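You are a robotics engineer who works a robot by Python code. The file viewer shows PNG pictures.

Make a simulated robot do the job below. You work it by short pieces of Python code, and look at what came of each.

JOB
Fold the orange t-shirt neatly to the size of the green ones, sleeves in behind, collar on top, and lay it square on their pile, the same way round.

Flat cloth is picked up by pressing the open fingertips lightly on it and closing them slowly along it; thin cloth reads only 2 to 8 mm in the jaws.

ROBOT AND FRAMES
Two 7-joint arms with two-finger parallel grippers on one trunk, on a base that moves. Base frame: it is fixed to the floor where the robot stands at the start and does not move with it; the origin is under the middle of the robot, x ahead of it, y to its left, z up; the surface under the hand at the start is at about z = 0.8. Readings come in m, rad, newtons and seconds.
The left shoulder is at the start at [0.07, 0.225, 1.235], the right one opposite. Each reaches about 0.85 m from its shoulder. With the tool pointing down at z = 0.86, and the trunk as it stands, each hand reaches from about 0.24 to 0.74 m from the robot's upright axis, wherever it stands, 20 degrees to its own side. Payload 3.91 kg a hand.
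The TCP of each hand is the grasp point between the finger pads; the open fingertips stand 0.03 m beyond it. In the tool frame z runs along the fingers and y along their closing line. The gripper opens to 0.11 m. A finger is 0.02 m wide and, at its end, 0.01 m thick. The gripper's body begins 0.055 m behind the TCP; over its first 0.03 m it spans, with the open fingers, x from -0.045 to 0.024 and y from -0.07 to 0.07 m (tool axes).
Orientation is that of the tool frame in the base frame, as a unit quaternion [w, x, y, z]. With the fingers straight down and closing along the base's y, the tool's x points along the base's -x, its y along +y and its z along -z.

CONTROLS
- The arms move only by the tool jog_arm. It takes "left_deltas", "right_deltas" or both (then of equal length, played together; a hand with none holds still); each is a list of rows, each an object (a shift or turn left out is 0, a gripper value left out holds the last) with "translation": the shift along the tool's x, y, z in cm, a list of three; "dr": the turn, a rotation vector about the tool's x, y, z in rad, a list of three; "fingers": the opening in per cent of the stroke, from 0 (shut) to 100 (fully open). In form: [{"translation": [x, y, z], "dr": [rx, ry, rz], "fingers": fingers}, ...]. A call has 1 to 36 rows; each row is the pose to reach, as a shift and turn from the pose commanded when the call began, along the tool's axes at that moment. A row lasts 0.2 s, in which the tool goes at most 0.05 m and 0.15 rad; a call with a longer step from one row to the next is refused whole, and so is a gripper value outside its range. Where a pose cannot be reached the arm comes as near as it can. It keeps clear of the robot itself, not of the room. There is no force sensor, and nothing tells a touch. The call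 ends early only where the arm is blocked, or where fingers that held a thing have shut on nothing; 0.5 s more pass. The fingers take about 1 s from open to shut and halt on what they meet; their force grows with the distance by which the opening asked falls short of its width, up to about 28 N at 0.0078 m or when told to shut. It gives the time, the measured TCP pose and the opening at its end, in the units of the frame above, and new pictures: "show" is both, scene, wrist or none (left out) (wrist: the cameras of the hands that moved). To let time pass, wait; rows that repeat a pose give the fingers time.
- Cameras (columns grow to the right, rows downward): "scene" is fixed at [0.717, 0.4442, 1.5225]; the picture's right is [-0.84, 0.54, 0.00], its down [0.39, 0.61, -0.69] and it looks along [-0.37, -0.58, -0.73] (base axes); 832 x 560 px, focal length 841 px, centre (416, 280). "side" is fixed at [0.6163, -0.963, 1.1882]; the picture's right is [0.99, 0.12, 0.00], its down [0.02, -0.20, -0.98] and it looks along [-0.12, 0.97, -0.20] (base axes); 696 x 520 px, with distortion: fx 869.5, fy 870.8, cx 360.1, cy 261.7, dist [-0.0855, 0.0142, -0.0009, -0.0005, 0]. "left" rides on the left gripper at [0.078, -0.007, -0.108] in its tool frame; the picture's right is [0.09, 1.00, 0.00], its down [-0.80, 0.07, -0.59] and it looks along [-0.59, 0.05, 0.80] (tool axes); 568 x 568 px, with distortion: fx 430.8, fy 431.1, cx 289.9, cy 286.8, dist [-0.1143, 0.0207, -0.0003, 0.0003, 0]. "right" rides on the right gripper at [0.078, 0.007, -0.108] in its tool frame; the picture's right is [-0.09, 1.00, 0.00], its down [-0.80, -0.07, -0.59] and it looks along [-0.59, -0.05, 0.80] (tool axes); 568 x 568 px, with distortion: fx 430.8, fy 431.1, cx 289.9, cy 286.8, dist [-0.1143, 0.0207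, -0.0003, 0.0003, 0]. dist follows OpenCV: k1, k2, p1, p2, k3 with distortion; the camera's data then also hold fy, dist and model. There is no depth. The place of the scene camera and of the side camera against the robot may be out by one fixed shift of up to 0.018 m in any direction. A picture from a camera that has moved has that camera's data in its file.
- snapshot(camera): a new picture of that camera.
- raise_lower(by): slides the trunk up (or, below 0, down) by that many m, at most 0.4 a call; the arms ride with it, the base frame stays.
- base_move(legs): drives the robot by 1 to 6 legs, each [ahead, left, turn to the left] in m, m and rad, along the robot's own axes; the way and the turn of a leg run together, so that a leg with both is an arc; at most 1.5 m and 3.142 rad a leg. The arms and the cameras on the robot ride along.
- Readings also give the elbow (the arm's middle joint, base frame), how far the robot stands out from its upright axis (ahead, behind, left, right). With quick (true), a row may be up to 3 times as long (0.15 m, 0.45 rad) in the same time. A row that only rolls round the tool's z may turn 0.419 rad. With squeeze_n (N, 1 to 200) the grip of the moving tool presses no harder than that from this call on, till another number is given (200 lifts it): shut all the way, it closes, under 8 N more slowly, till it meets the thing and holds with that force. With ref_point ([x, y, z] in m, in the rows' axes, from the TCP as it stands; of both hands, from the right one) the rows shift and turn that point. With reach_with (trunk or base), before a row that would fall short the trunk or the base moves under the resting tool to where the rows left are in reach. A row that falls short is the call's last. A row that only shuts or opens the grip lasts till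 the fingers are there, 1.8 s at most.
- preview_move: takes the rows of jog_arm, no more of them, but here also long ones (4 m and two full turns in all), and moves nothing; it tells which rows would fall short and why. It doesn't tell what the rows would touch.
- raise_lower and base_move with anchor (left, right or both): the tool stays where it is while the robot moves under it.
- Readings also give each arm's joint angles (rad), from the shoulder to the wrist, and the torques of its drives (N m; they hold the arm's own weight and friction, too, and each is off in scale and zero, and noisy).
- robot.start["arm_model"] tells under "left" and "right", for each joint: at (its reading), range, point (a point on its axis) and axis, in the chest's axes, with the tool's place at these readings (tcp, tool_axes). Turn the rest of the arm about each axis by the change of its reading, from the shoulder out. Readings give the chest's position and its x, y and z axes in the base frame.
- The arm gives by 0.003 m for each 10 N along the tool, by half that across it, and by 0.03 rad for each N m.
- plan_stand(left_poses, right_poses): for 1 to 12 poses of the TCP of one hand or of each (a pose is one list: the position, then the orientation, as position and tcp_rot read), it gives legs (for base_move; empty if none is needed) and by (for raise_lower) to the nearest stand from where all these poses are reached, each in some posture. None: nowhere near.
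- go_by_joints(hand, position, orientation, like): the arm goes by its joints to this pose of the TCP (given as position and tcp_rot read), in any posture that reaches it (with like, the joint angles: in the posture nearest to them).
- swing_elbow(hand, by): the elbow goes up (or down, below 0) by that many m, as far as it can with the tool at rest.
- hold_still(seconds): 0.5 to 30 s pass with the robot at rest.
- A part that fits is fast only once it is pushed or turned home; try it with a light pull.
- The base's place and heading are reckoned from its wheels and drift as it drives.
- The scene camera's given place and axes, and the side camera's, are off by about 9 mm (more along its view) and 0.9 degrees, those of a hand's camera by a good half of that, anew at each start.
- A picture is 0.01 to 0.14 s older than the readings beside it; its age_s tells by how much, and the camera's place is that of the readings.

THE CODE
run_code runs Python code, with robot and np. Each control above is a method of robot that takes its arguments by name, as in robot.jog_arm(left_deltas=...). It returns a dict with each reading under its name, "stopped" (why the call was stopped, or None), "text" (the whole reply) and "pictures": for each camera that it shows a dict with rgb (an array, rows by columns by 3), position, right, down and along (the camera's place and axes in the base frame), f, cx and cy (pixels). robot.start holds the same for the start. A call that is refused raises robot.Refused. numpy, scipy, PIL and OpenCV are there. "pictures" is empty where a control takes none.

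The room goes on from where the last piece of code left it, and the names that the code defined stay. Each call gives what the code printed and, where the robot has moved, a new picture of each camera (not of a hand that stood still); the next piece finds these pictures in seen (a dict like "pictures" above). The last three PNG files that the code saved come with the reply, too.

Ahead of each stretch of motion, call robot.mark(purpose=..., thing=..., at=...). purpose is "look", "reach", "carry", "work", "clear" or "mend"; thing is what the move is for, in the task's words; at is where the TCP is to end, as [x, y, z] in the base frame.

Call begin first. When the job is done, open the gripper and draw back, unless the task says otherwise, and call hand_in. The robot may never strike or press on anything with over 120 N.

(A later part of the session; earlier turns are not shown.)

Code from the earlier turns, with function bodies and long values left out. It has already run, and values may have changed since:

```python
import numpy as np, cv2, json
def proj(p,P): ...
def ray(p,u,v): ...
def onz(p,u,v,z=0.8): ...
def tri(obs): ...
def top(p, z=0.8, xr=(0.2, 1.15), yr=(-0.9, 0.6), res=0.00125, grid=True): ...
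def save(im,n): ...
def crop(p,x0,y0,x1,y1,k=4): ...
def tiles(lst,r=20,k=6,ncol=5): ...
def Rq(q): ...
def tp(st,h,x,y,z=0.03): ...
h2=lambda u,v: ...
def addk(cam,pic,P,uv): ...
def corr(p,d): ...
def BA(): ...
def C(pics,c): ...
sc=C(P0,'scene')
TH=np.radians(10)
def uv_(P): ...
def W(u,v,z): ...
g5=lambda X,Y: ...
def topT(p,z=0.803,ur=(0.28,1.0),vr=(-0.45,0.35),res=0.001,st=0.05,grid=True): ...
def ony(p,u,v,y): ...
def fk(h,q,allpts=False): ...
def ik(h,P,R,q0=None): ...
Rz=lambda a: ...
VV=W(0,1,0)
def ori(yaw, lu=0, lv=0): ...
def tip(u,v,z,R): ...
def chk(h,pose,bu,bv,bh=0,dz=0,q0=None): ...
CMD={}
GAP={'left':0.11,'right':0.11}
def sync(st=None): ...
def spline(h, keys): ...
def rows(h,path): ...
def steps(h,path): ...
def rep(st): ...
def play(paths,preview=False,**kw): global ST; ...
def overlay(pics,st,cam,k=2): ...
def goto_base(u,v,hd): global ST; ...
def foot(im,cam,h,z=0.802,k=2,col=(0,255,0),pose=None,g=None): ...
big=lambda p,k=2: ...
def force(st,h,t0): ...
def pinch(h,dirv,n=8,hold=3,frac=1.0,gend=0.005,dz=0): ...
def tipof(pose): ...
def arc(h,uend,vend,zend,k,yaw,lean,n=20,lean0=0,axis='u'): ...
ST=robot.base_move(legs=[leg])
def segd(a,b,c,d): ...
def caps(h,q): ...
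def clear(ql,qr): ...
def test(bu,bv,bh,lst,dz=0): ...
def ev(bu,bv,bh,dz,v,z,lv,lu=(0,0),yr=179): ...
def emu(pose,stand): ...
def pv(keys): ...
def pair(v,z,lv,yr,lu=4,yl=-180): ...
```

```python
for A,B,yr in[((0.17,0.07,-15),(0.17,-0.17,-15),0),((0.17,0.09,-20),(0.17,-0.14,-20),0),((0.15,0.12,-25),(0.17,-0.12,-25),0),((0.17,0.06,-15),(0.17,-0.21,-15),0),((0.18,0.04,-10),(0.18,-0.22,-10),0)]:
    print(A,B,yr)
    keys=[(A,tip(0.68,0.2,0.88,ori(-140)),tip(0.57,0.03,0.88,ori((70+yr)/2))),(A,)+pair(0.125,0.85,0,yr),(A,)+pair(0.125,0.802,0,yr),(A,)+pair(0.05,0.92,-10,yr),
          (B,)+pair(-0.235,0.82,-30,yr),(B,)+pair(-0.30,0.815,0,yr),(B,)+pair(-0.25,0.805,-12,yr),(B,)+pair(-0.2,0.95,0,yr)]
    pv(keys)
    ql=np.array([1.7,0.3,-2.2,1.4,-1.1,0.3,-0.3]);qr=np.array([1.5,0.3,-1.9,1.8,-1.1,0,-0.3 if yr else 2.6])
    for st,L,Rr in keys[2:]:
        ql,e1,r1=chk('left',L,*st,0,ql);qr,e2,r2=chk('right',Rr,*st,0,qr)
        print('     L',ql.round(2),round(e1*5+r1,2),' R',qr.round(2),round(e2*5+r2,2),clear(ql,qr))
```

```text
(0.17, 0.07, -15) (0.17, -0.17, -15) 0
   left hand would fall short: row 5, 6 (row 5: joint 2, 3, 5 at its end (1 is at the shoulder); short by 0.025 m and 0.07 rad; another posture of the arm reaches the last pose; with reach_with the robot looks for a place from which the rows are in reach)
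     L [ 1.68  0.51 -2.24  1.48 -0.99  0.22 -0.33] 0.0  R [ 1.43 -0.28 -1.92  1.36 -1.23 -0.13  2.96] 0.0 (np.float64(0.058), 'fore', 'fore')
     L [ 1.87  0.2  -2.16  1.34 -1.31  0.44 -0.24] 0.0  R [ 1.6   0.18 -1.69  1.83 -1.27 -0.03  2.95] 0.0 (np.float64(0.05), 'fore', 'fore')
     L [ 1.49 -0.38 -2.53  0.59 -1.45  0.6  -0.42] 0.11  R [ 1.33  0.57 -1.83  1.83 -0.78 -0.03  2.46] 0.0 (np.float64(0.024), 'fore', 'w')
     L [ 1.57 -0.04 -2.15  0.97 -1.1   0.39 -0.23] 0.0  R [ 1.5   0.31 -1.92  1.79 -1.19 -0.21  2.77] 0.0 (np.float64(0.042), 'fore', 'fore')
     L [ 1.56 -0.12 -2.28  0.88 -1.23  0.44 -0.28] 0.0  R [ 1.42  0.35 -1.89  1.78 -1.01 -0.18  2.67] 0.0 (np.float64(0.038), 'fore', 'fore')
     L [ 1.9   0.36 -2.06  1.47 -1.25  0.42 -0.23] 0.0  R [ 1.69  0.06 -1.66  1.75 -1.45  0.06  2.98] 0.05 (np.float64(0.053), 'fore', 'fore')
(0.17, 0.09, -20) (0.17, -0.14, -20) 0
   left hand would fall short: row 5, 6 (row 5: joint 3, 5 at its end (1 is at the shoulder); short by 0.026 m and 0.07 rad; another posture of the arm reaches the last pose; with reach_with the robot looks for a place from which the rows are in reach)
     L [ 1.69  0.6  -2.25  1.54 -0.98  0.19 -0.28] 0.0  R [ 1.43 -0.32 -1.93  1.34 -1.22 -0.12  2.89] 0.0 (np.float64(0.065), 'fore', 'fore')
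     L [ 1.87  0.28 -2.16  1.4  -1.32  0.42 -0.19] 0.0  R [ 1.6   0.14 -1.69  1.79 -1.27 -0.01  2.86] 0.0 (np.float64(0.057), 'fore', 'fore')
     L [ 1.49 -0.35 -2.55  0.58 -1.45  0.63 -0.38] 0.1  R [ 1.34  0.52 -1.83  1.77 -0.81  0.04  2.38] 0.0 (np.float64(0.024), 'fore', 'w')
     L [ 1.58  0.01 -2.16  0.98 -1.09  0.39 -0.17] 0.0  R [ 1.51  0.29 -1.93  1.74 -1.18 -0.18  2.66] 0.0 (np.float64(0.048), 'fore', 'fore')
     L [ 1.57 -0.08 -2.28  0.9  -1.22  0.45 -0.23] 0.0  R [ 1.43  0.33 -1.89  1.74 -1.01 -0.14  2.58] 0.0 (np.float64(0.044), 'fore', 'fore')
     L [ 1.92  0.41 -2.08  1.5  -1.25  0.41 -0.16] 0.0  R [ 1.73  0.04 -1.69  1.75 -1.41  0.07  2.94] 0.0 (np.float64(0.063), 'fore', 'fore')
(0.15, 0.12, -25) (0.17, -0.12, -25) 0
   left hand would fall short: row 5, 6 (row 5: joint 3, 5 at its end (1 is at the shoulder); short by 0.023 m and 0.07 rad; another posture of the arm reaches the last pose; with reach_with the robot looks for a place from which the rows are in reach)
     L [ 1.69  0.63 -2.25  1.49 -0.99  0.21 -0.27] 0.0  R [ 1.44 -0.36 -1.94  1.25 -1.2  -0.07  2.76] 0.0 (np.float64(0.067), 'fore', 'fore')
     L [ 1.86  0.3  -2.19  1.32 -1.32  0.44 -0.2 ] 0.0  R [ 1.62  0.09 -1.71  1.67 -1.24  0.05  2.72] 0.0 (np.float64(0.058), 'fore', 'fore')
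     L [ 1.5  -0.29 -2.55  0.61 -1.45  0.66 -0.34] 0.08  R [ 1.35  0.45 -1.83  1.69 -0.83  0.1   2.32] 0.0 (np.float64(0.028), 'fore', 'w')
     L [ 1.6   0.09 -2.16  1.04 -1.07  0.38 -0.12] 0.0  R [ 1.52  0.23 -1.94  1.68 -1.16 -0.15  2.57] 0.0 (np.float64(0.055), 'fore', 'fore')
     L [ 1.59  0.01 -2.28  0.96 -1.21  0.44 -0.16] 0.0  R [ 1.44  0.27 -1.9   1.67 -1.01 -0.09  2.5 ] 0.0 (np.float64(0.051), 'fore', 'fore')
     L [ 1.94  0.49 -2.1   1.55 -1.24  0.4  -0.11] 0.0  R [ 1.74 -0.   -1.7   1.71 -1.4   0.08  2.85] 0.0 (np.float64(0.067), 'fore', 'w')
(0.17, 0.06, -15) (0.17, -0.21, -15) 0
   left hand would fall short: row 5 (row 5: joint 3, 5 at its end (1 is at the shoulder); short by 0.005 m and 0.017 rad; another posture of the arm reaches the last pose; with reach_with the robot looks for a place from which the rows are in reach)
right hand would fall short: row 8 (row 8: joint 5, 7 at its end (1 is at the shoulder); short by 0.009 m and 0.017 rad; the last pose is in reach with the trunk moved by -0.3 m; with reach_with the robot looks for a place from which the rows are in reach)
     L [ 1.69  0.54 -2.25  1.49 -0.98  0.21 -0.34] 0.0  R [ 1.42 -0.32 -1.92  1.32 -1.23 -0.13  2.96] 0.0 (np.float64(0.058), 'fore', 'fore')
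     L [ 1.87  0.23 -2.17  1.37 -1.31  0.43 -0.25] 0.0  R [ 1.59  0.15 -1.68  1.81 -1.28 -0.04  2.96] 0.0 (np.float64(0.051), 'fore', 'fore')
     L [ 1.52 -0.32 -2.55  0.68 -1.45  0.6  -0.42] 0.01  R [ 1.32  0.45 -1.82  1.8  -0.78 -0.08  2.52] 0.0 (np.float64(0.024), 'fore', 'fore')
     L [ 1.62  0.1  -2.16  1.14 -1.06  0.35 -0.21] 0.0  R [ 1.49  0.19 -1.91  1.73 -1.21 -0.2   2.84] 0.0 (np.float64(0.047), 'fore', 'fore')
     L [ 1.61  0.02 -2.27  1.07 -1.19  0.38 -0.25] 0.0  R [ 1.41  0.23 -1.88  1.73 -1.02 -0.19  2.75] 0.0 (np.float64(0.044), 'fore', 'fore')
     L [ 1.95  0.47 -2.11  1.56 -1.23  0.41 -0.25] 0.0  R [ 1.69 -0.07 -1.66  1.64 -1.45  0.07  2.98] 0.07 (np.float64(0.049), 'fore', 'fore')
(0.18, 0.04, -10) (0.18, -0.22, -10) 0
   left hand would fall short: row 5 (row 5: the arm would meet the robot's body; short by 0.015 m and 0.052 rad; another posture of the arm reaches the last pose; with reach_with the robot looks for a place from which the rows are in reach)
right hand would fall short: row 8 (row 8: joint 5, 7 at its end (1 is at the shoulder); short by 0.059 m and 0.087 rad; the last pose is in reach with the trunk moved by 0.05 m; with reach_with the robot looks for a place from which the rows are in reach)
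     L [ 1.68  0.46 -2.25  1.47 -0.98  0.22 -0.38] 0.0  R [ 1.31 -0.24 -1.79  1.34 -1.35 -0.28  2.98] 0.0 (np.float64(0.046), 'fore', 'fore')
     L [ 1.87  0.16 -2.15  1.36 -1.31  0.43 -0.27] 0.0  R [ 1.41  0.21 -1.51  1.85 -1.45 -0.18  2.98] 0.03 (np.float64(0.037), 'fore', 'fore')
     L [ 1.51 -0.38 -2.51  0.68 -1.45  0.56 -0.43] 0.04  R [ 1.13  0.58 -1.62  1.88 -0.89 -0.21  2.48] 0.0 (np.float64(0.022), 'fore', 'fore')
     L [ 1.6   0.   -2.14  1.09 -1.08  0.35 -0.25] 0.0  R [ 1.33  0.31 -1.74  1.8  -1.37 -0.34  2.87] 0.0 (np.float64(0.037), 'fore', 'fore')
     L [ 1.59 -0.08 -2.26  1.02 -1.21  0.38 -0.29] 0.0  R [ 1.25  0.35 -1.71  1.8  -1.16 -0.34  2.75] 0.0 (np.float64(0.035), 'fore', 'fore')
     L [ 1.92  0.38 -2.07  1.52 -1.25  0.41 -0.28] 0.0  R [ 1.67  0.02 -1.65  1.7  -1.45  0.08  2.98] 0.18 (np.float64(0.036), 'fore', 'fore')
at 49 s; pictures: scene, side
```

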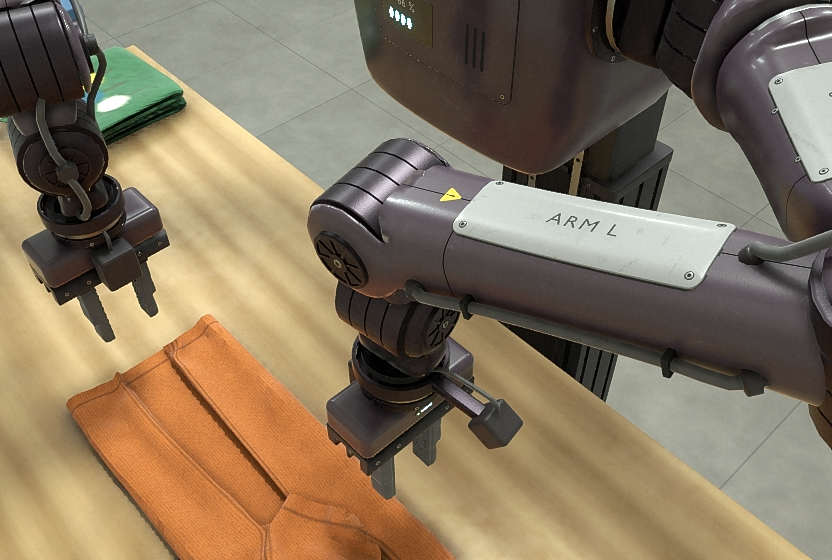

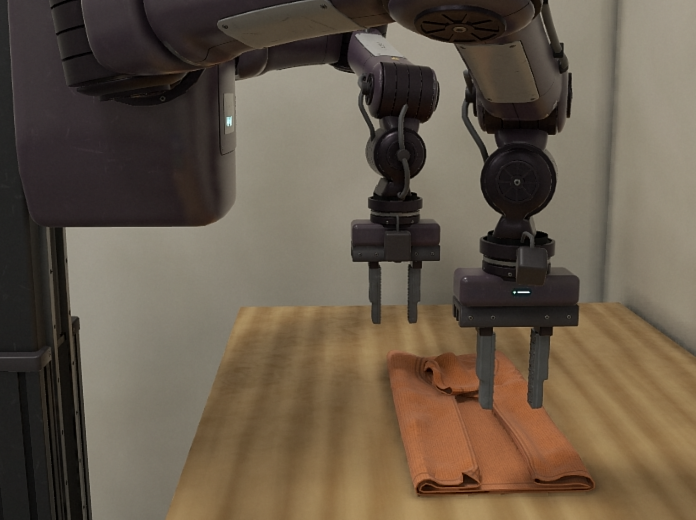

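```python
for A,B,yr in[((0.19,0.09,-20),(0.19,-0.17,-20),0),((0.20,0.09,-22),(0.20,-0.17,-22),0)]:
    print(A,B,yr)
    keys=[(A,tip(0.68,0.2,0.88,ori(-140)),tip(0.57,0.03,0.88,ori((70+yr)/2))),(A,)+pair(0.125,0.85,0,yr),(A,)+pair(0.125,0.802,0,yr),(A,)+pair(0.06,0.905,-10,yr),
          (B,)+pair(-0.24,0.82,-30,yr),(B,)+pair(-0.31,0.815,0,yr),(B,)+pair(-0.25,0.805,-12,yr),(B,)+pair(-0.24,0.805,-22,yr),(B,)+pair(-0.2,0.95,0,yr)]
    pv(keys)
    ql=np.array([1.7,0.3,-2.2,1.4,-1.1,0.3,-0.3]);qr=np.array([1.5,0.3,-1.9,1.8,-1.1,0,-0.3 if yr else 2.6])
    for st,L,Rr in keys[2:]:
        ql,e1,r1=chk('left',L,*st,0,ql);qr,e2,r2=chk('right',Rr,*st,0,qr)
        print('     L',ql.round(2),round(e1*5+r1,2),' R',qr.round(2),round(e2*5+r2,2),clear(ql,qr))
```

```text
(0.19, 0.09, -20) (0.19, -0.17, -20) 0
   every row is in reach
     L [ 1.7   0.62 -2.25  1.62 -0.98  0.15 -0.24] 0.0  R [ 1.43 -0.3  -1.92  1.42 -1.23 -0.16  2.95] 0.0 (np.float64(0.068), 'box', 'box')
     L [ 1.86  0.33 -2.15  1.5  -1.29  0.36 -0.12] 0.0  R [ 1.57  0.12 -1.71  1.83 -1.25 -0.06  2.92] 0.0 (np.float64(0.061), 'fore', 'fore')
     L [ 1.53 -0.31 -2.55  0.72 -1.45  0.65 -0.32] 0.0  R [ 1.33  0.5  -1.84  1.83 -0.79 -0.03  2.44] 0.0 (np.float64(0.031), 'fore', 'fore')
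     L [ 1.63  0.1  -2.17  1.19 -1.04  0.34 -0.08] 0.0  R [ 1.5   0.25 -1.93  1.8  -1.19 -0.21  2.75] 0.0 (np.float64(0.054), 'fore', 'fore')
     L [ 1.63  0.05 -2.27  1.16 -1.17  0.37 -0.12] 0.0  R [ 1.42  0.27 -1.9   1.78 -1.02 -0.19  2.67] 0.0 (np.float64(0.053), 'fore', 'fore')
     L [ 1.59 -0.13 -2.38  0.96 -1.3   0.49 -0.19] 0.0  R [ 1.37  0.38 -1.88  1.8  -0.86 -0.12  2.54] 0.0 (np.float64(0.045), 'fore', 'fore')
     L [ 1.98  0.51 -2.13  1.67 -1.2   0.39 -0.11] 0.0  R [ 1.69 -0.03 -1.65  1.75 -1.45  0.06  2.98] 0.04 (np.float64(0.061), 'fore', 'fore')
(0.2, 0.09, -22) (0.2, -0.17, -22) 0
   every row is in reach
     L [ 1.71  0.69 -2.26  1.69 -0.98  0.11 -0.21] 0.0  R [ 1.42 -0.33 -1.92  1.42 -1.24 -0.16  2.95] 0.0 (np.float64(0.068), 'box', 'box')
     L [ 1.87  0.39 -2.15  1.59 -1.29  0.34 -0.08] 0.0  R [ 1.57  0.09 -1.71  1.84 -1.26 -0.07  2.92] 0.0 (np.float64(0.065), 'fore', 'fore')
     L [ 1.57 -0.22 -2.46  0.87 -1.43  0.57 -0.23] 0.0  R [ 1.33  0.47 -1.84  1.84 -0.8  -0.04  2.43] 0.0 (np.float64(0.041), 'fore', 'w')
     L [ 1.64  0.17 -2.16  1.28 -1.04  0.3  -0.04] 0.0  R [ 1.5   0.23 -1.93  1.81 -1.19 -0.21  2.75] 0.0 (np.float64(0.06), 'fore', 'fore')
     L [ 1.64  0.12 -2.25  1.26 -1.17  0.33 -0.07] 0.0  R [ 1.42  0.24 -1.9   1.79 -1.02 -0.19  2.67] 0.0 (np.float64(0.058), 'fore', 'fore')
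     L [ 1.61 -0.05 -2.34  1.07 -1.3   0.43 -0.13] 0.0  R [ 1.36  0.36 -1.88  1.81 -0.87 -0.12  2.53] 0.0 (np.float64(0.052), 'fore', 'fore')
     L [ 1.99  0.58 -2.12  1.74 -1.22  0.36 -0.07] 0.0  R [ 1.69 -0.06 -1.65  1.76 -1.45  0.06  2.98] 0.05 (np.float64(0.064), 'box', 'box')
at 49 s; pictures: scene, side
```

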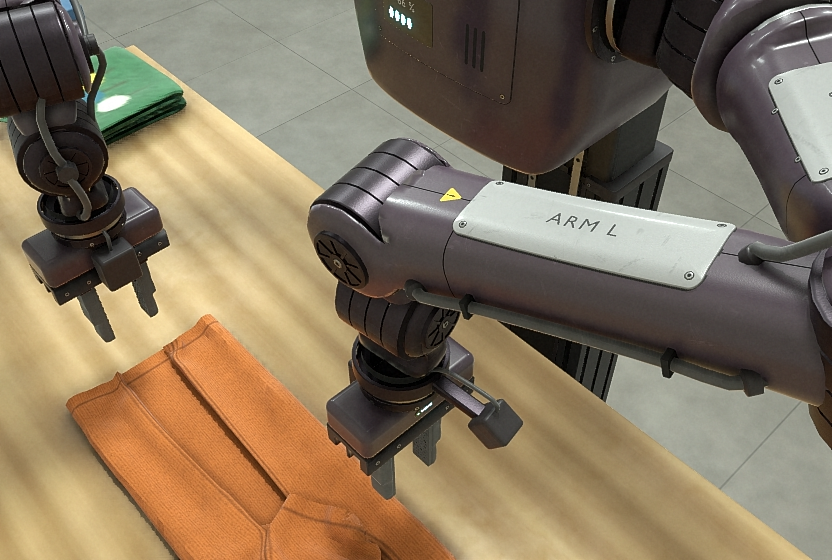

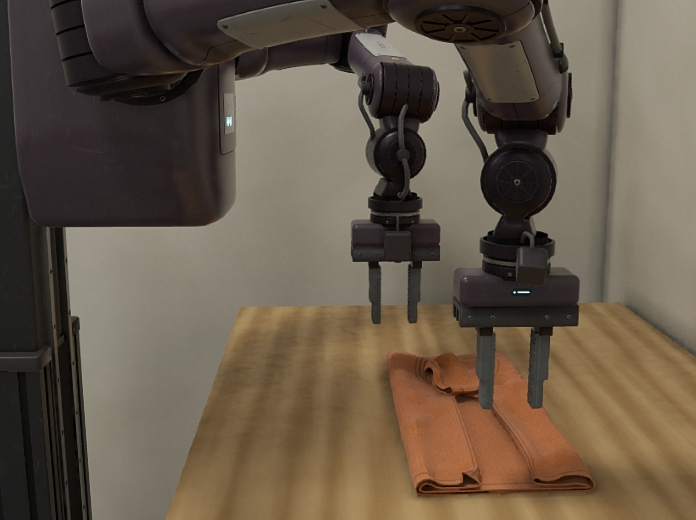

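```python
robot.mark(purpose='reach',thing='orange t-shirt, shoulders',at=W(0.704,0.125,0.88).tolist())
leg=goto_base(0.19,0.09,-20);print(leg)
ST=robot.base_move(legs=[leg]);sync();rep(ST)
L,Rr=pair(0.125,0.855,0,0,lu=0)
pl=spline('left',[(14,L,0.034)]);pr=spline('right',[(14,Rr,0.034)])
r=play({'left':pl,'right':pr},preview=True)
if 'every row is in reach' in r['text']: r=play({'left':pl,'right':pr})
```

```text
[-0.06901725146498056, 0.20212907833801158, -0.3485329251994329]
left tip [0.5508 0.1304 0.8854] err [0. 0. 0.] rot err 0.0 gap 0.036 
   q [1.737, 0.824, -1.97, 2.304, -1.292, -0.103, 1.447] tau [10.92, -0.35, 6.78, 0.5, 0.03, 0.1, 0.03] elbow [0.52, 0.4969, 1.263]
right tip [ 0.5276 -0.1914  0.8857] err [0. 0. 0.] rot err 0.0 gap 0.0367 
   q [1.738, 0.696, -1.953, 1.995, -1.267, 0.002, 1.276] tau [12.91, -1.01, 7.75, -0.15, -0.12, 0.01, -0.12] elbow [0.41, -0.332, 1.267]
t 51.6 stopped None base [0.1707, 0.1158, -0.16] chest [0.173, 0.1157, 1.2341]
{'left': array([0.017, 0.132]), 'right': array([0.034, 0.131])}
every row is in reach
left tip [0.7039 0.1254 0.8548] err [-0.0001  0.0005 -0.0002] rot err 0.004 gap 0.036 
   q [1.775, 0.714, -2.126, 1.756, -1.126, 0.073, -0.22] tau [14.83, 0.34, 7.93, -0.55, -0.02, -0.07, 0.1] elbow [0.535, 0.47, 1.272]
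right tip [0.5502 0.125  0.855 ] err [ 0.0001 -0.0001  0.    ] rot err 0.0046 gap 0.0338 
   q [1.588, -0.297, -1.861, 1.459, -1.276, 0.045, 2.998] tau [12.56, 0.32, 8.33, -0.03, -0.13, -0.03, -0.09] elbow [0.496, -0.057, 1.233]
t 55.3 stopped None base [0.1707, 0.1159, -0.16] chest [0.1739, 0.1175, 1.2335]
at 55 s; pictures: scene, right, left, side
```

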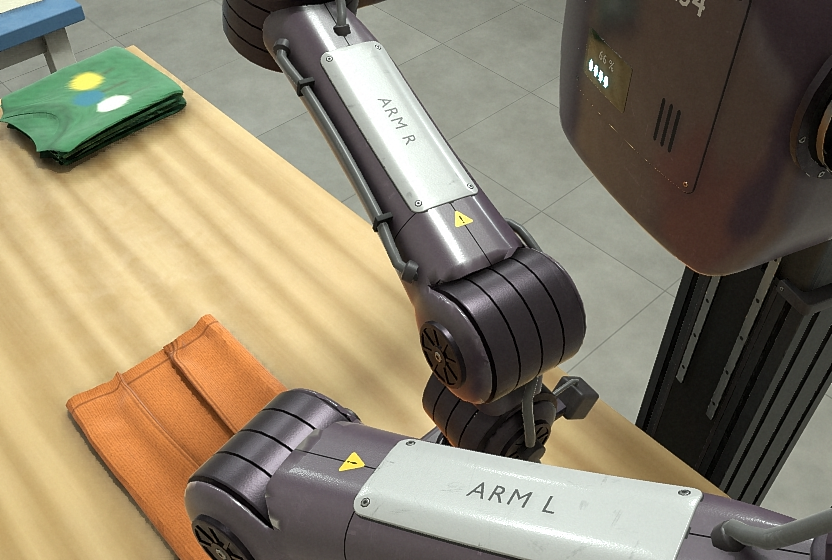

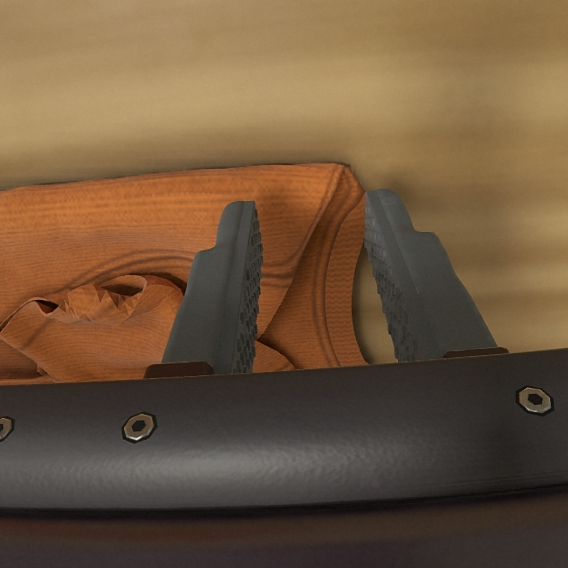

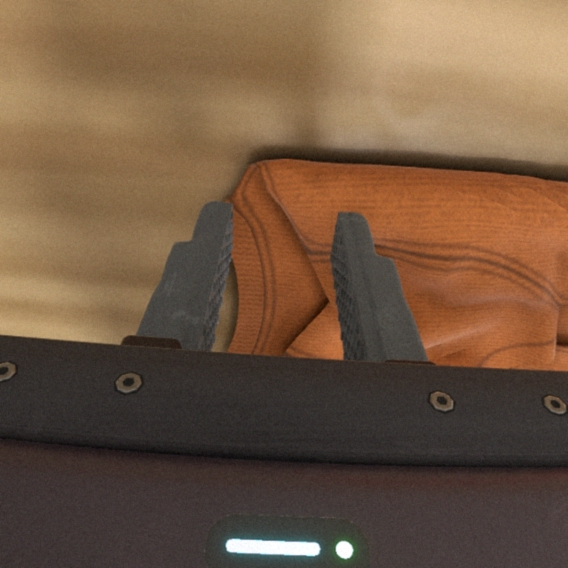

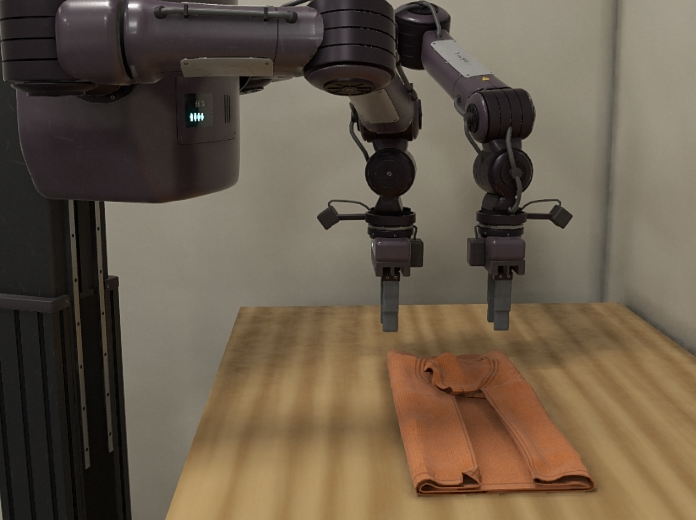

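```python
P9=dict(seen);S9=ST
rc=C(P9,'right');lc=C(P9,'left')
def marks(im,ur,vr,res,hs=('left','right')):
    for h in hs:
        g=GAP[h]/2
        for s in(-1,1):
            pts=np.array([uv_(CMD[h][0]+CMD[h][1]@np.array([x,s*y,0.03])) for x,y in((-.01,g),(.01,g),(.01,g+.01),(-.01,g+.01))])
            cv2.polylines(im,[np.int32(np.stack([(vr[1]-pts[:,1])/res,(ur[1]-pts[:,0])/res],1))],True,(0,255,0),1)
    return im
ur=(0.51,0.76);vr=(-0.03,0.2);res=0.0004
save(np.hstack([marks(topT(c,0.806,ur,vr,res,st=0.02),ur,vr,res) for c in(lc,rc)]),'a.png')
save(overlay(P9,S9,'side',4)[1150:1700,1400:2300],'b.png')
X,e=tri([(rc,345,165),(C(P9,'side'),389,354)]);print(uv_(X),e)
for z in(0.803,0.81,0.815):print(z,'near corner',uv_(onz(rc,345,165,z)),'far corner',uv_(onz(lc,257,163,z)),'colN',uv_(onz(rc,366,192,z)),'colF',uv_(onz(lc,228,197,z)),uv_(onz(rc,367,361,z)))
```

```text
[0.5499 0.1411 0.8077] [np.float64(0.0005141590731504944), np.float64(0.0005141590731504713)]
0.803 near corner [0.5512 0.1416 0.803 ] far corner [0.7091 0.1372 0.803 ] colN [0.5645 0.1507 0.803 ] colF [0.6913 0.1501 0.803 ] [0.6722 0.1528 0.803 ]
0.81 near corner [0.5485 0.1409 0.81  ] far corner [0.7118 0.1369 0.81  ] colN [0.5613 0.1496 0.81  ] colF [0.6946 0.1493 0.81  ] [0.6647 0.1517 0.81  ]
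0.815 near corner [0.5466 0.1403 0.815 ] far corner [0.7136 0.1366 0.815 ] colN [0.559  0.1488 0.815 ] colF [0.697  0.1487 0.815 ] [0.6594 0.1508 0.815 ]
at 55 s; pictures: a.png, b.png
```

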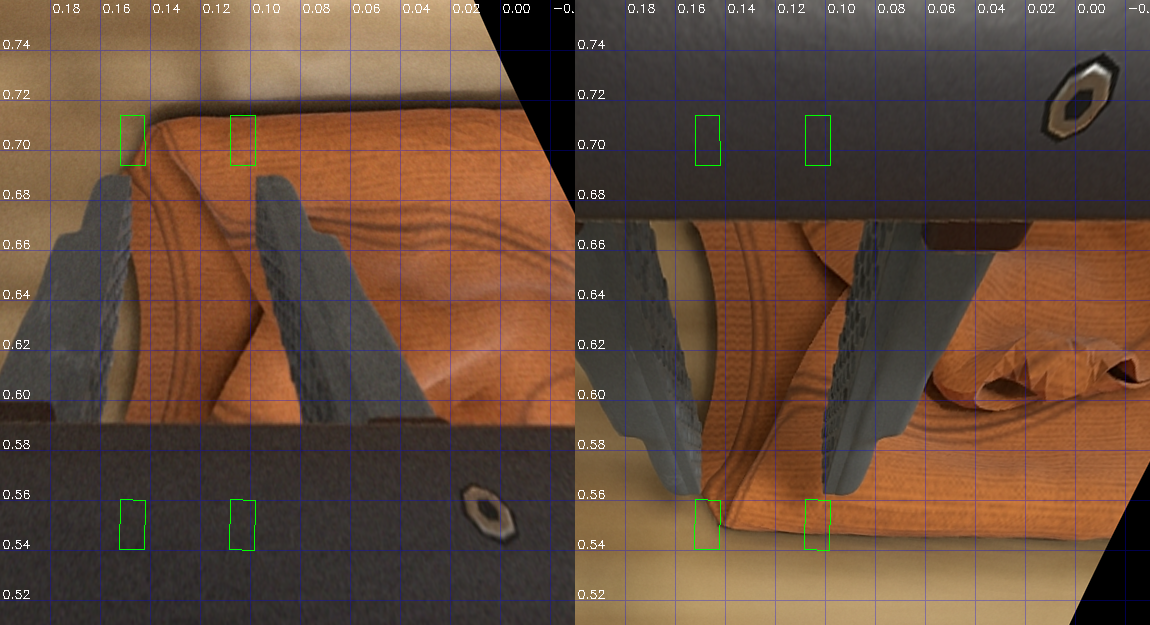

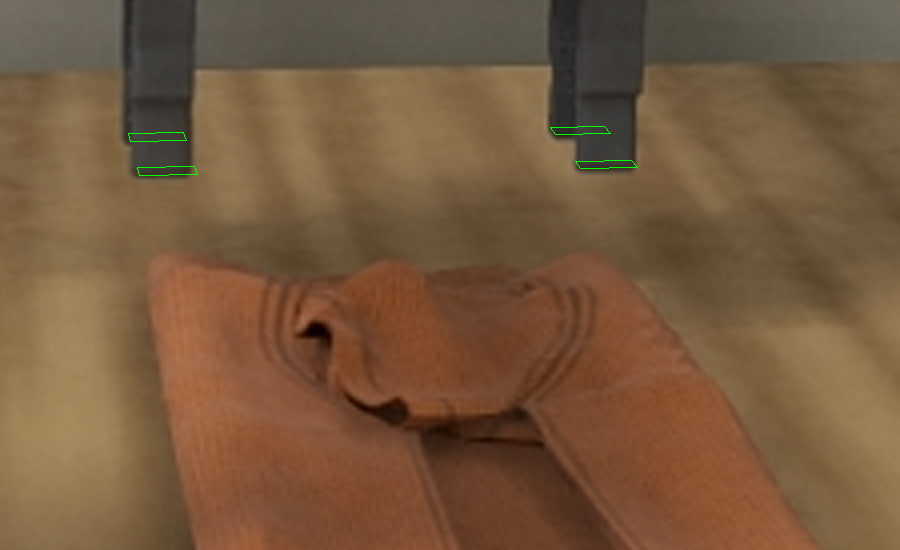

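```python
GAP['left']=0.034
pl=spline('left',[(4,tip(0.702,0.121,0.812,ori(-180,0,3)),None),(7,tip(0.702,0.121,0.802,ori(-180,0,3)),None)])
pr=spline('right',[(4,tip(0.558,0.124,0.812,ori(2,0,3)),None),(7,tip(0.558,0.124,0.802,ori(2,0,3)),None)])
r=play({'left':pl,'right':pr},preview=True)
if 'every row is in reach' in r['text']:
    robot.mark(purpose='reach',thing='orange t-shirt, shoulders',at=pl[-1][0].tolist())
    r=play({'left':pl,'right':pr})
    ok=all(0.001<(ST[h+'_position'][2]-CMD[h][0][2])<0.006 for h in CMD);print(ok)
    if ok: r=play({'left':pinch('left',-VV,n=7,hold=0,frac=1.1,gend=0.008),'right':pinch('right',-VV,n=7,hold=0,frac=1.1,gend=0.008)})
```

```text
{'left': array([0.015, 0.018]), 'right': array([0.015, 0.022])}
every row is in reach
left tip [0.7018 0.1205 0.8033] err [-0.0001 -0.0005  0.0013] rot err 0.0032 gap 0.0338 
   q [1.653, 0.705, -2.149, 1.689, -0.991, 0.016, -0.269] tau [13.98, 0.56, 6.53, 0.01, -0.01, 0.15, 0.03] elbow [0.539, 0.468, 1.243]
right tip [0.5583 0.1236 0.8036] err [ 0.0003 -0.0003  0.0016] rot err 0.002 gap 0.0338 
   q [1.381, -0.356, -1.866, 1.246, -1.351, -0.115, 2.824] tau [11.32, -2.89, 6.8, 0.47, -0.09, -0.05, -0.08] elbow [0.486, -0.039, 1.177]
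t 57.5 stopped None base [0.1707, 0.1158, -0.16] chest [0.1731, 0.1175, 1.2347]
True
left tip [0.7019 0.1073 0.8039] err [0.0001 0.0006 0.0019] rot err 0.0053 gap 0.0061 
   q [1.642, 0.665, -2.131, 1.663, -1.004, 0.024, -0.25] tau [13.89, -0.21, 6.9, -0.12, 0.45, -0.07, 0.05] elbow [0.544, 0.457, 1.2419]
right tip [0.5591 0.1093 0.8044] err [ 0.001  -0.0002  0.0023] rot err 0.0073 gap 0.0043 
   q [1.388, -0.311, -1.861, 1.293, -1.351, -0.127, 2.824] tau [10.74, -1.81, 5.94, 0.75, -0.36, 0.05, -0.09] elbow [0.49, -0.053, 1.178]
t 64.1 stopped None base [0.1707, 0.1159, -0.16] chest [0.1727, 0.1176, 1.2346]
at 64 s; pictures: scene, right, left, side
```

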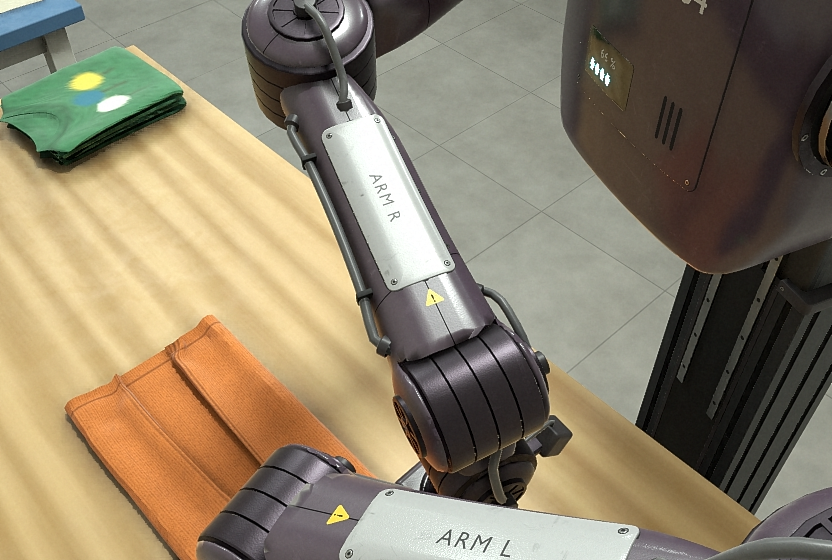

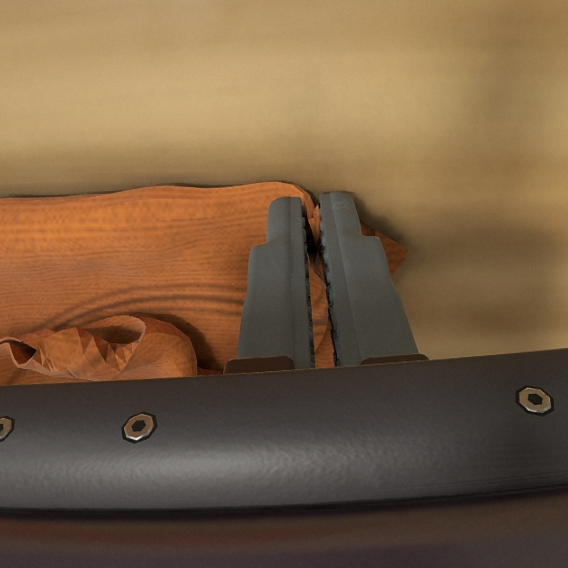

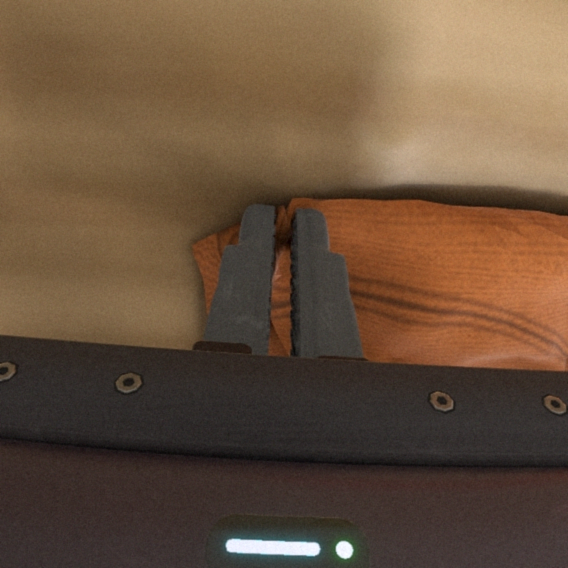

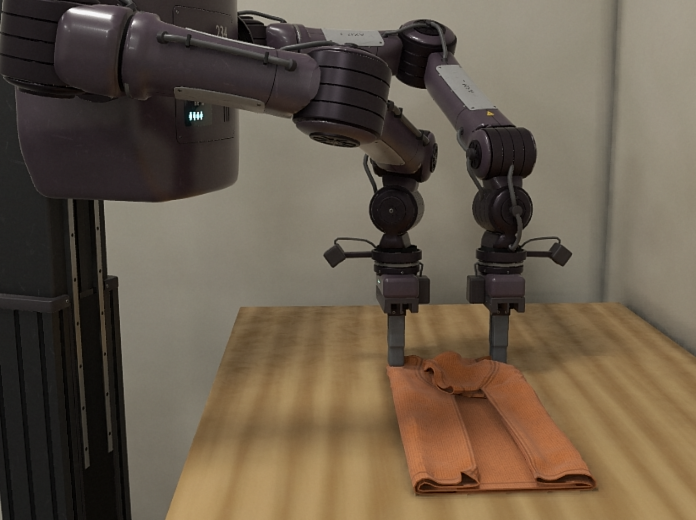

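```python
def cf(v,z,lv,dv=0.003,lu=0): return tip(0.702,v,z,ori(-180,lu,lv)),tip(0.558,v+dv,z,ori(2,-lu,lv))
K=[(4,cf(0.099,0.835,0)),(8,cf(0.078,0.878,-6)),(12,cf(0.052,0.905,-12))]
pl=spline('left',[(t,p[0],None) for t,p in K]);pr=spline('right',[(t,p[1],None) for t,p in K])
r=play({'left':pl,'right':pr},preview=True)
if 'every row is in reach' in r['text']:
    robot.mark(purpose='work',thing='orange t-shirt, collar half over hem half',at=W(0.702,-0.23,0.85).tolist())
    r=play({'left':pl,'right':pr})
```

```text
{'left': array([0.013, 0.034]), 'right': array([0.013, 0.034])}
every row is in reach
left tip [0.7021 0.0514 0.9057] err [ 0.0001 -0.0006  0.0007] rot err 0.0026 gap 0.005 
   q [1.897, 0.264, -2.182, 1.531, -1.279, 0.328, -0.049] tau [16.7, 1.84, 6.81, -2.34, -0.38, -0.22, 0.02] elbow [0.562, 0.343, 1.318]
right tip [0.5584 0.0543 0.905 ] err [ 0.0004 -0.0006  0.0001] rot err 0.0034 gap 0.0043 
   q [1.543, 0.143, -1.669, 1.759, -1.279, 0.01, 2.813] tau [13.76, -1.05, 8.75, 0.5, 0.22, 0.12, -0.06] elbow [0.493, -0.188, 1.224]
t 67.1 stopped None base [0.1707, 0.1159, -0.16] chest [0.1742, 0.1161, 1.234]
at 67 s; pictures: scene, right, left, side
```

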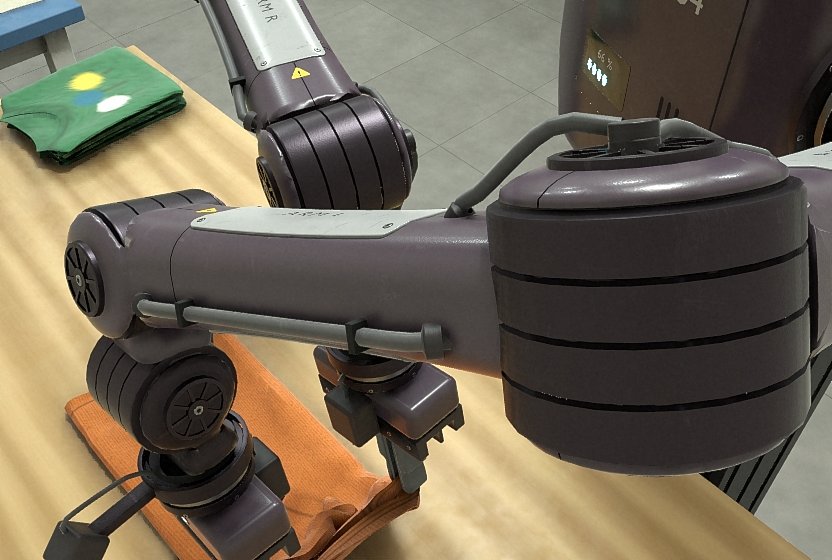

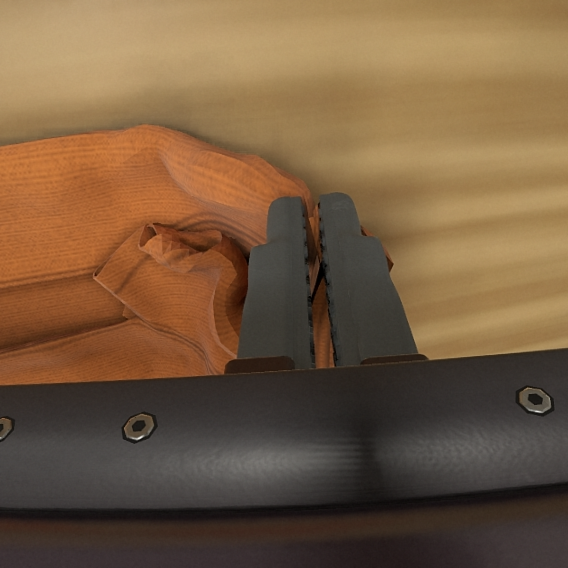

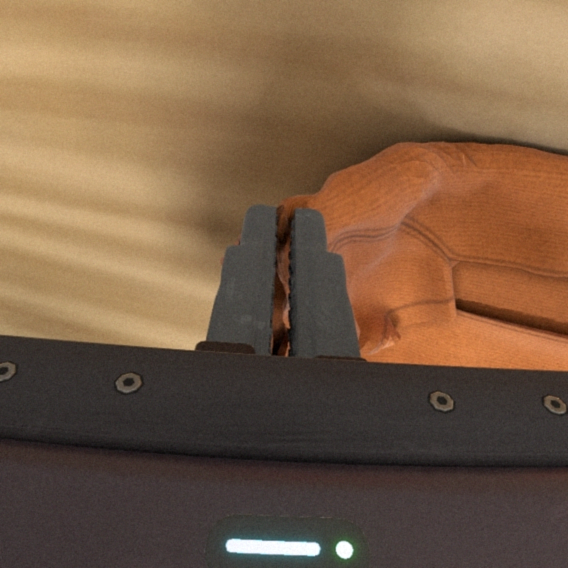

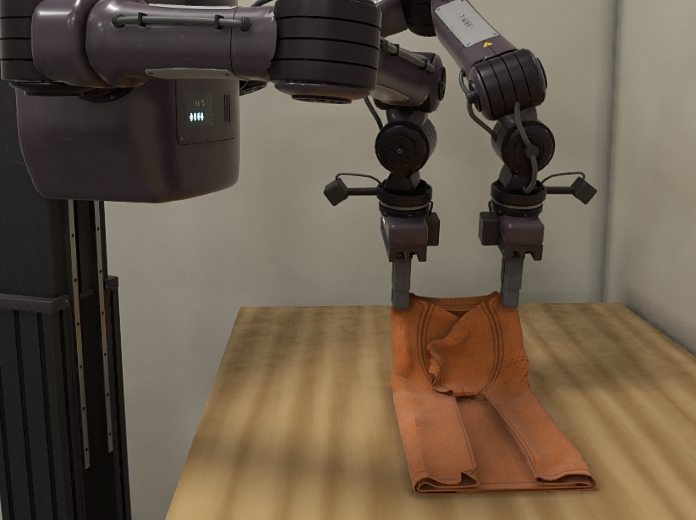

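```python
x,y,a=ST['robot x, y, heading'];b=uv_([x,y,0]);hd=np.degrees(a-TH);print(b,hd)
for tr in(0.23,0.24):
    B=(b[0],b[1]-tr,hd)
    for lean in(-30,-22):
        print(tr,lean)
        pv([(B,)+cf(-0.21,0.865,-20),(B,)+cf(-0.234,0.822,lean),(B,)+cf(-0.255,0.82,-8),(B,)+cf(-0.295,0.815,4)])
```

```text
[0.1882 0.0845 0.    ] -19.16732472209317
0.23 -30
   every row is in reach
0.23 -22
   every row is in reach
0.24 -30
   left hand would fall short: row 2 (row 2: the arm would meet the other arm; short by 0.009 m and 0.035 rad; another posture of the arm reaches the last pose; with reach_with the robot looks for a place from which the rows are in reach)
0.24 -22
   every row is in reach
at 71 s; pictures: scene, side
```

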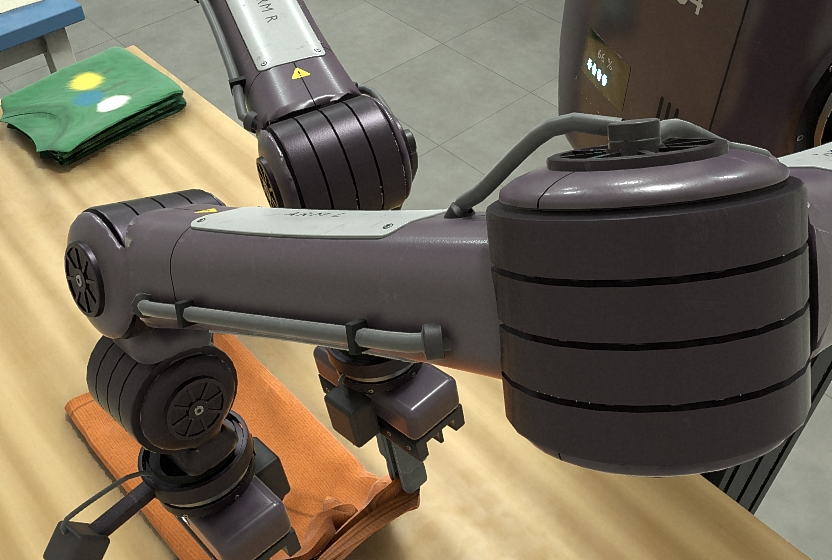

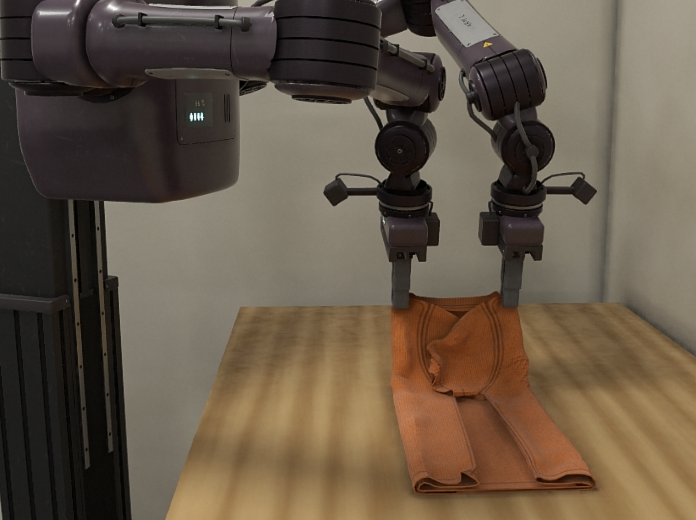

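```python
leg=goto_base(b[0],b[1]-0.23,hd);leg[2]=0.0;print(leg)
ST=robot.base_move(legs=[leg]);sync();rep(ST)
pp={c:robot.snapshot(camera=c)['pictures'][c] for c in('left','right')}
save(np.hstack([pp['left']['rgb'],pp['right']['rgb']]),'a.png')
```

```text
[0.07551544546732128, -0.21724966627332726, 0.0]
left tip [ 0.7024 -0.175   0.9055] err [0. 0. 0.] rot err 0.0 gap 0.005 
   q [1.897, 0.264, -2.182, 1.531, -1.279, 0.328, -0.049] tau [17.54, 1.67, 6.86, -2.33, -0.45, -0.22, 0.13] elbow [0.602, 0.121, 1.317]
right tip [ 0.5589 -0.1726  0.9053] err [0. 0. 0.] rot err 0.0 gap 0.0043 
   q [1.541, 0.15, -1.669, 1.766, -1.274, 0.005, 2.813] tau [13.58, -0.92, 9.03, 1.06, 0.25, 0.06, -0.05] elbow [0.533, -0.413, 1.224]
t 75.2 stopped None base [0.2068, -0.1045, -0.157] chest [0.214, -0.1071, 1.234]
at 75 s; pictures: scene, right, left, side, a.png
```

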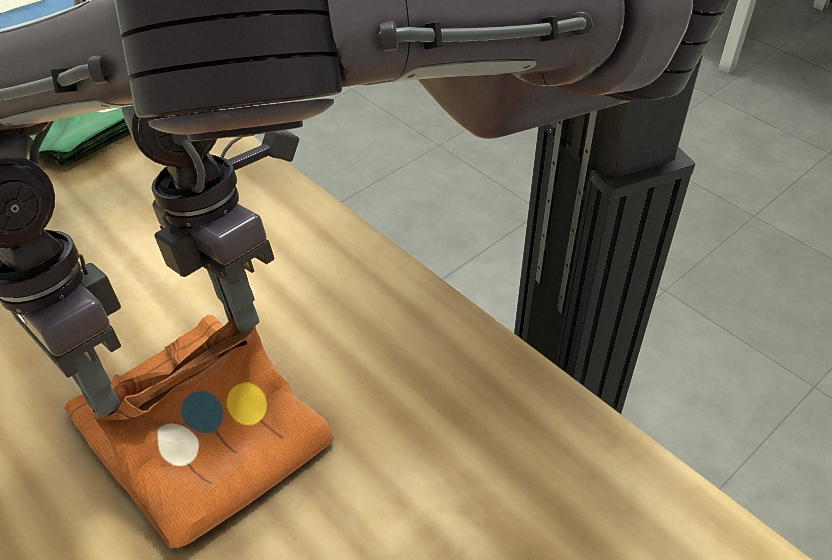

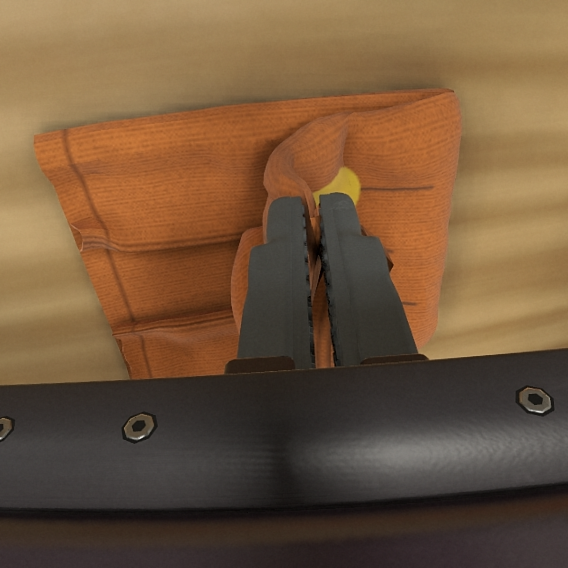

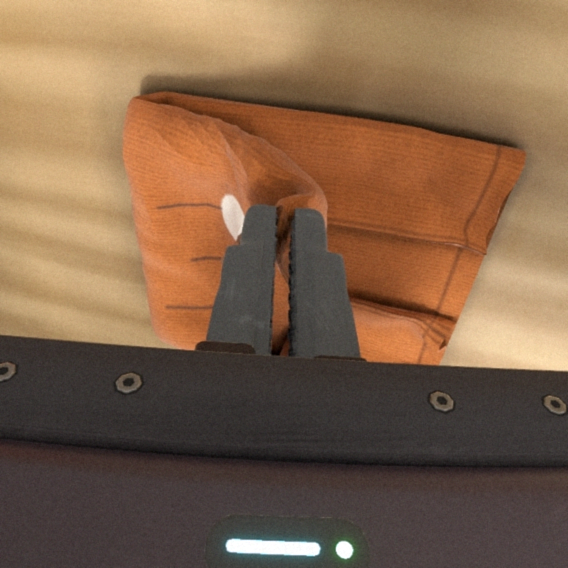

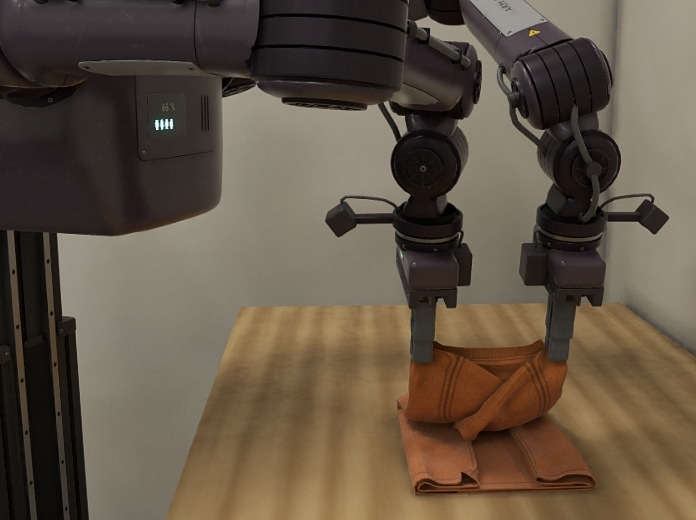

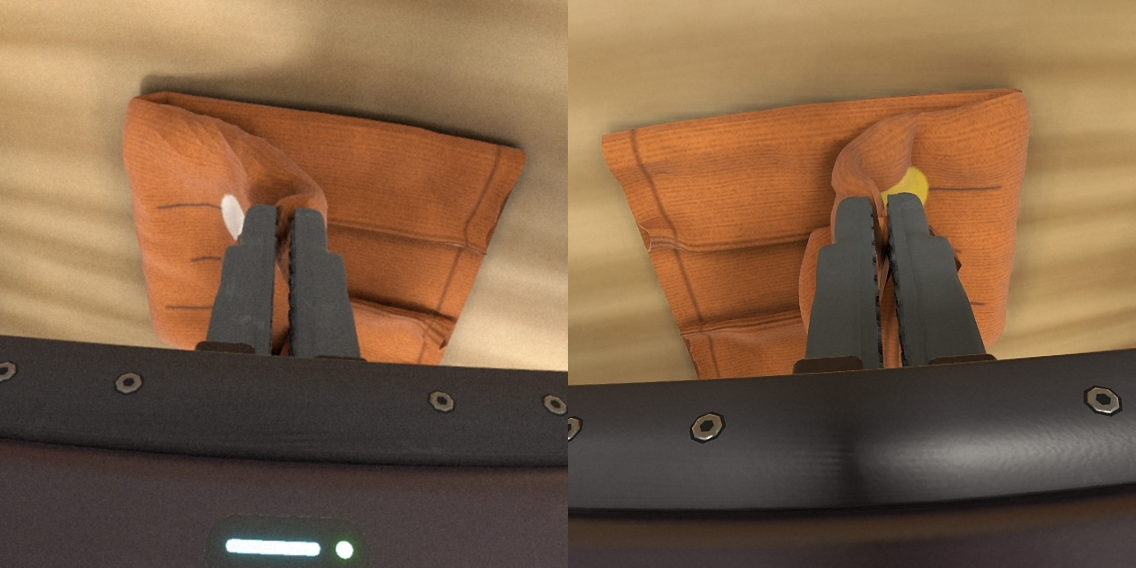

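```python
P10=dict(seen);S10=ST
rc=C(P10,'right');lc=C(P10,'left');sc10=C(P10,'scene')
print('right cam: hem',uv_(onz(rc,34,136,0.807)),uv_(onz(rc,130,378,0.805)),'fold',uv_(onz(rc,458,100,0.812)),uv_(onz(rc,447,230,0.812)),uv_(onz(rc,438,325,0.812)),'side',uv_(onz(rc,250,103,0.806)))
print('left cam: hem',uv_(onz(lc,526,152,0.807)),uv_(onz(lc,441,362,0.805)),'fold',uv_(onz(lc,126,110,0.812)),uv_(onz(lc,134,210,0.812)),uv_(onz(lc,152,320,0.812)),'side',uv_(onz(lc,330,112,0.806)))
ur=(0.5,0.76);vr=(-0.33,-0.02);res=0.0007
save(np.hstack([topT(c,0.808,ur,vr,res,st=0.02) for c in(sc10,lc,rc)]),'a.png')
save(overlay(P10,S10,'side',4)[1250:2050,1500:2500],'b.png')
save(overlay(P10,S10,'scene',3)[850:1680,150:1100],'c.png')
```

```text
right cam: hem [ 0.5424 -0.2821  0.807 ] [ 0.7134 -0.2818  0.805 ] fold [ 0.5483 -0.0656  0.812 ] [ 0.6296 -0.0595  0.812 ] [ 0.7127 -0.0525  0.812 ] side [ 0.5413 -0.1771  0.806 ]
left cam: hem [ 0.7194 -0.2793  0.807 ] [ 0.5642 -0.2808  0.805 ] fold [ 0.7094 -0.0606  0.812 ] [ 0.645  -0.0584  0.812 ] [ 0.5505 -0.0613  0.812 ] side [ 0.7219 -0.1762  0.806 ]
at 75 s; pictures: a.png, b.png, c.png
```

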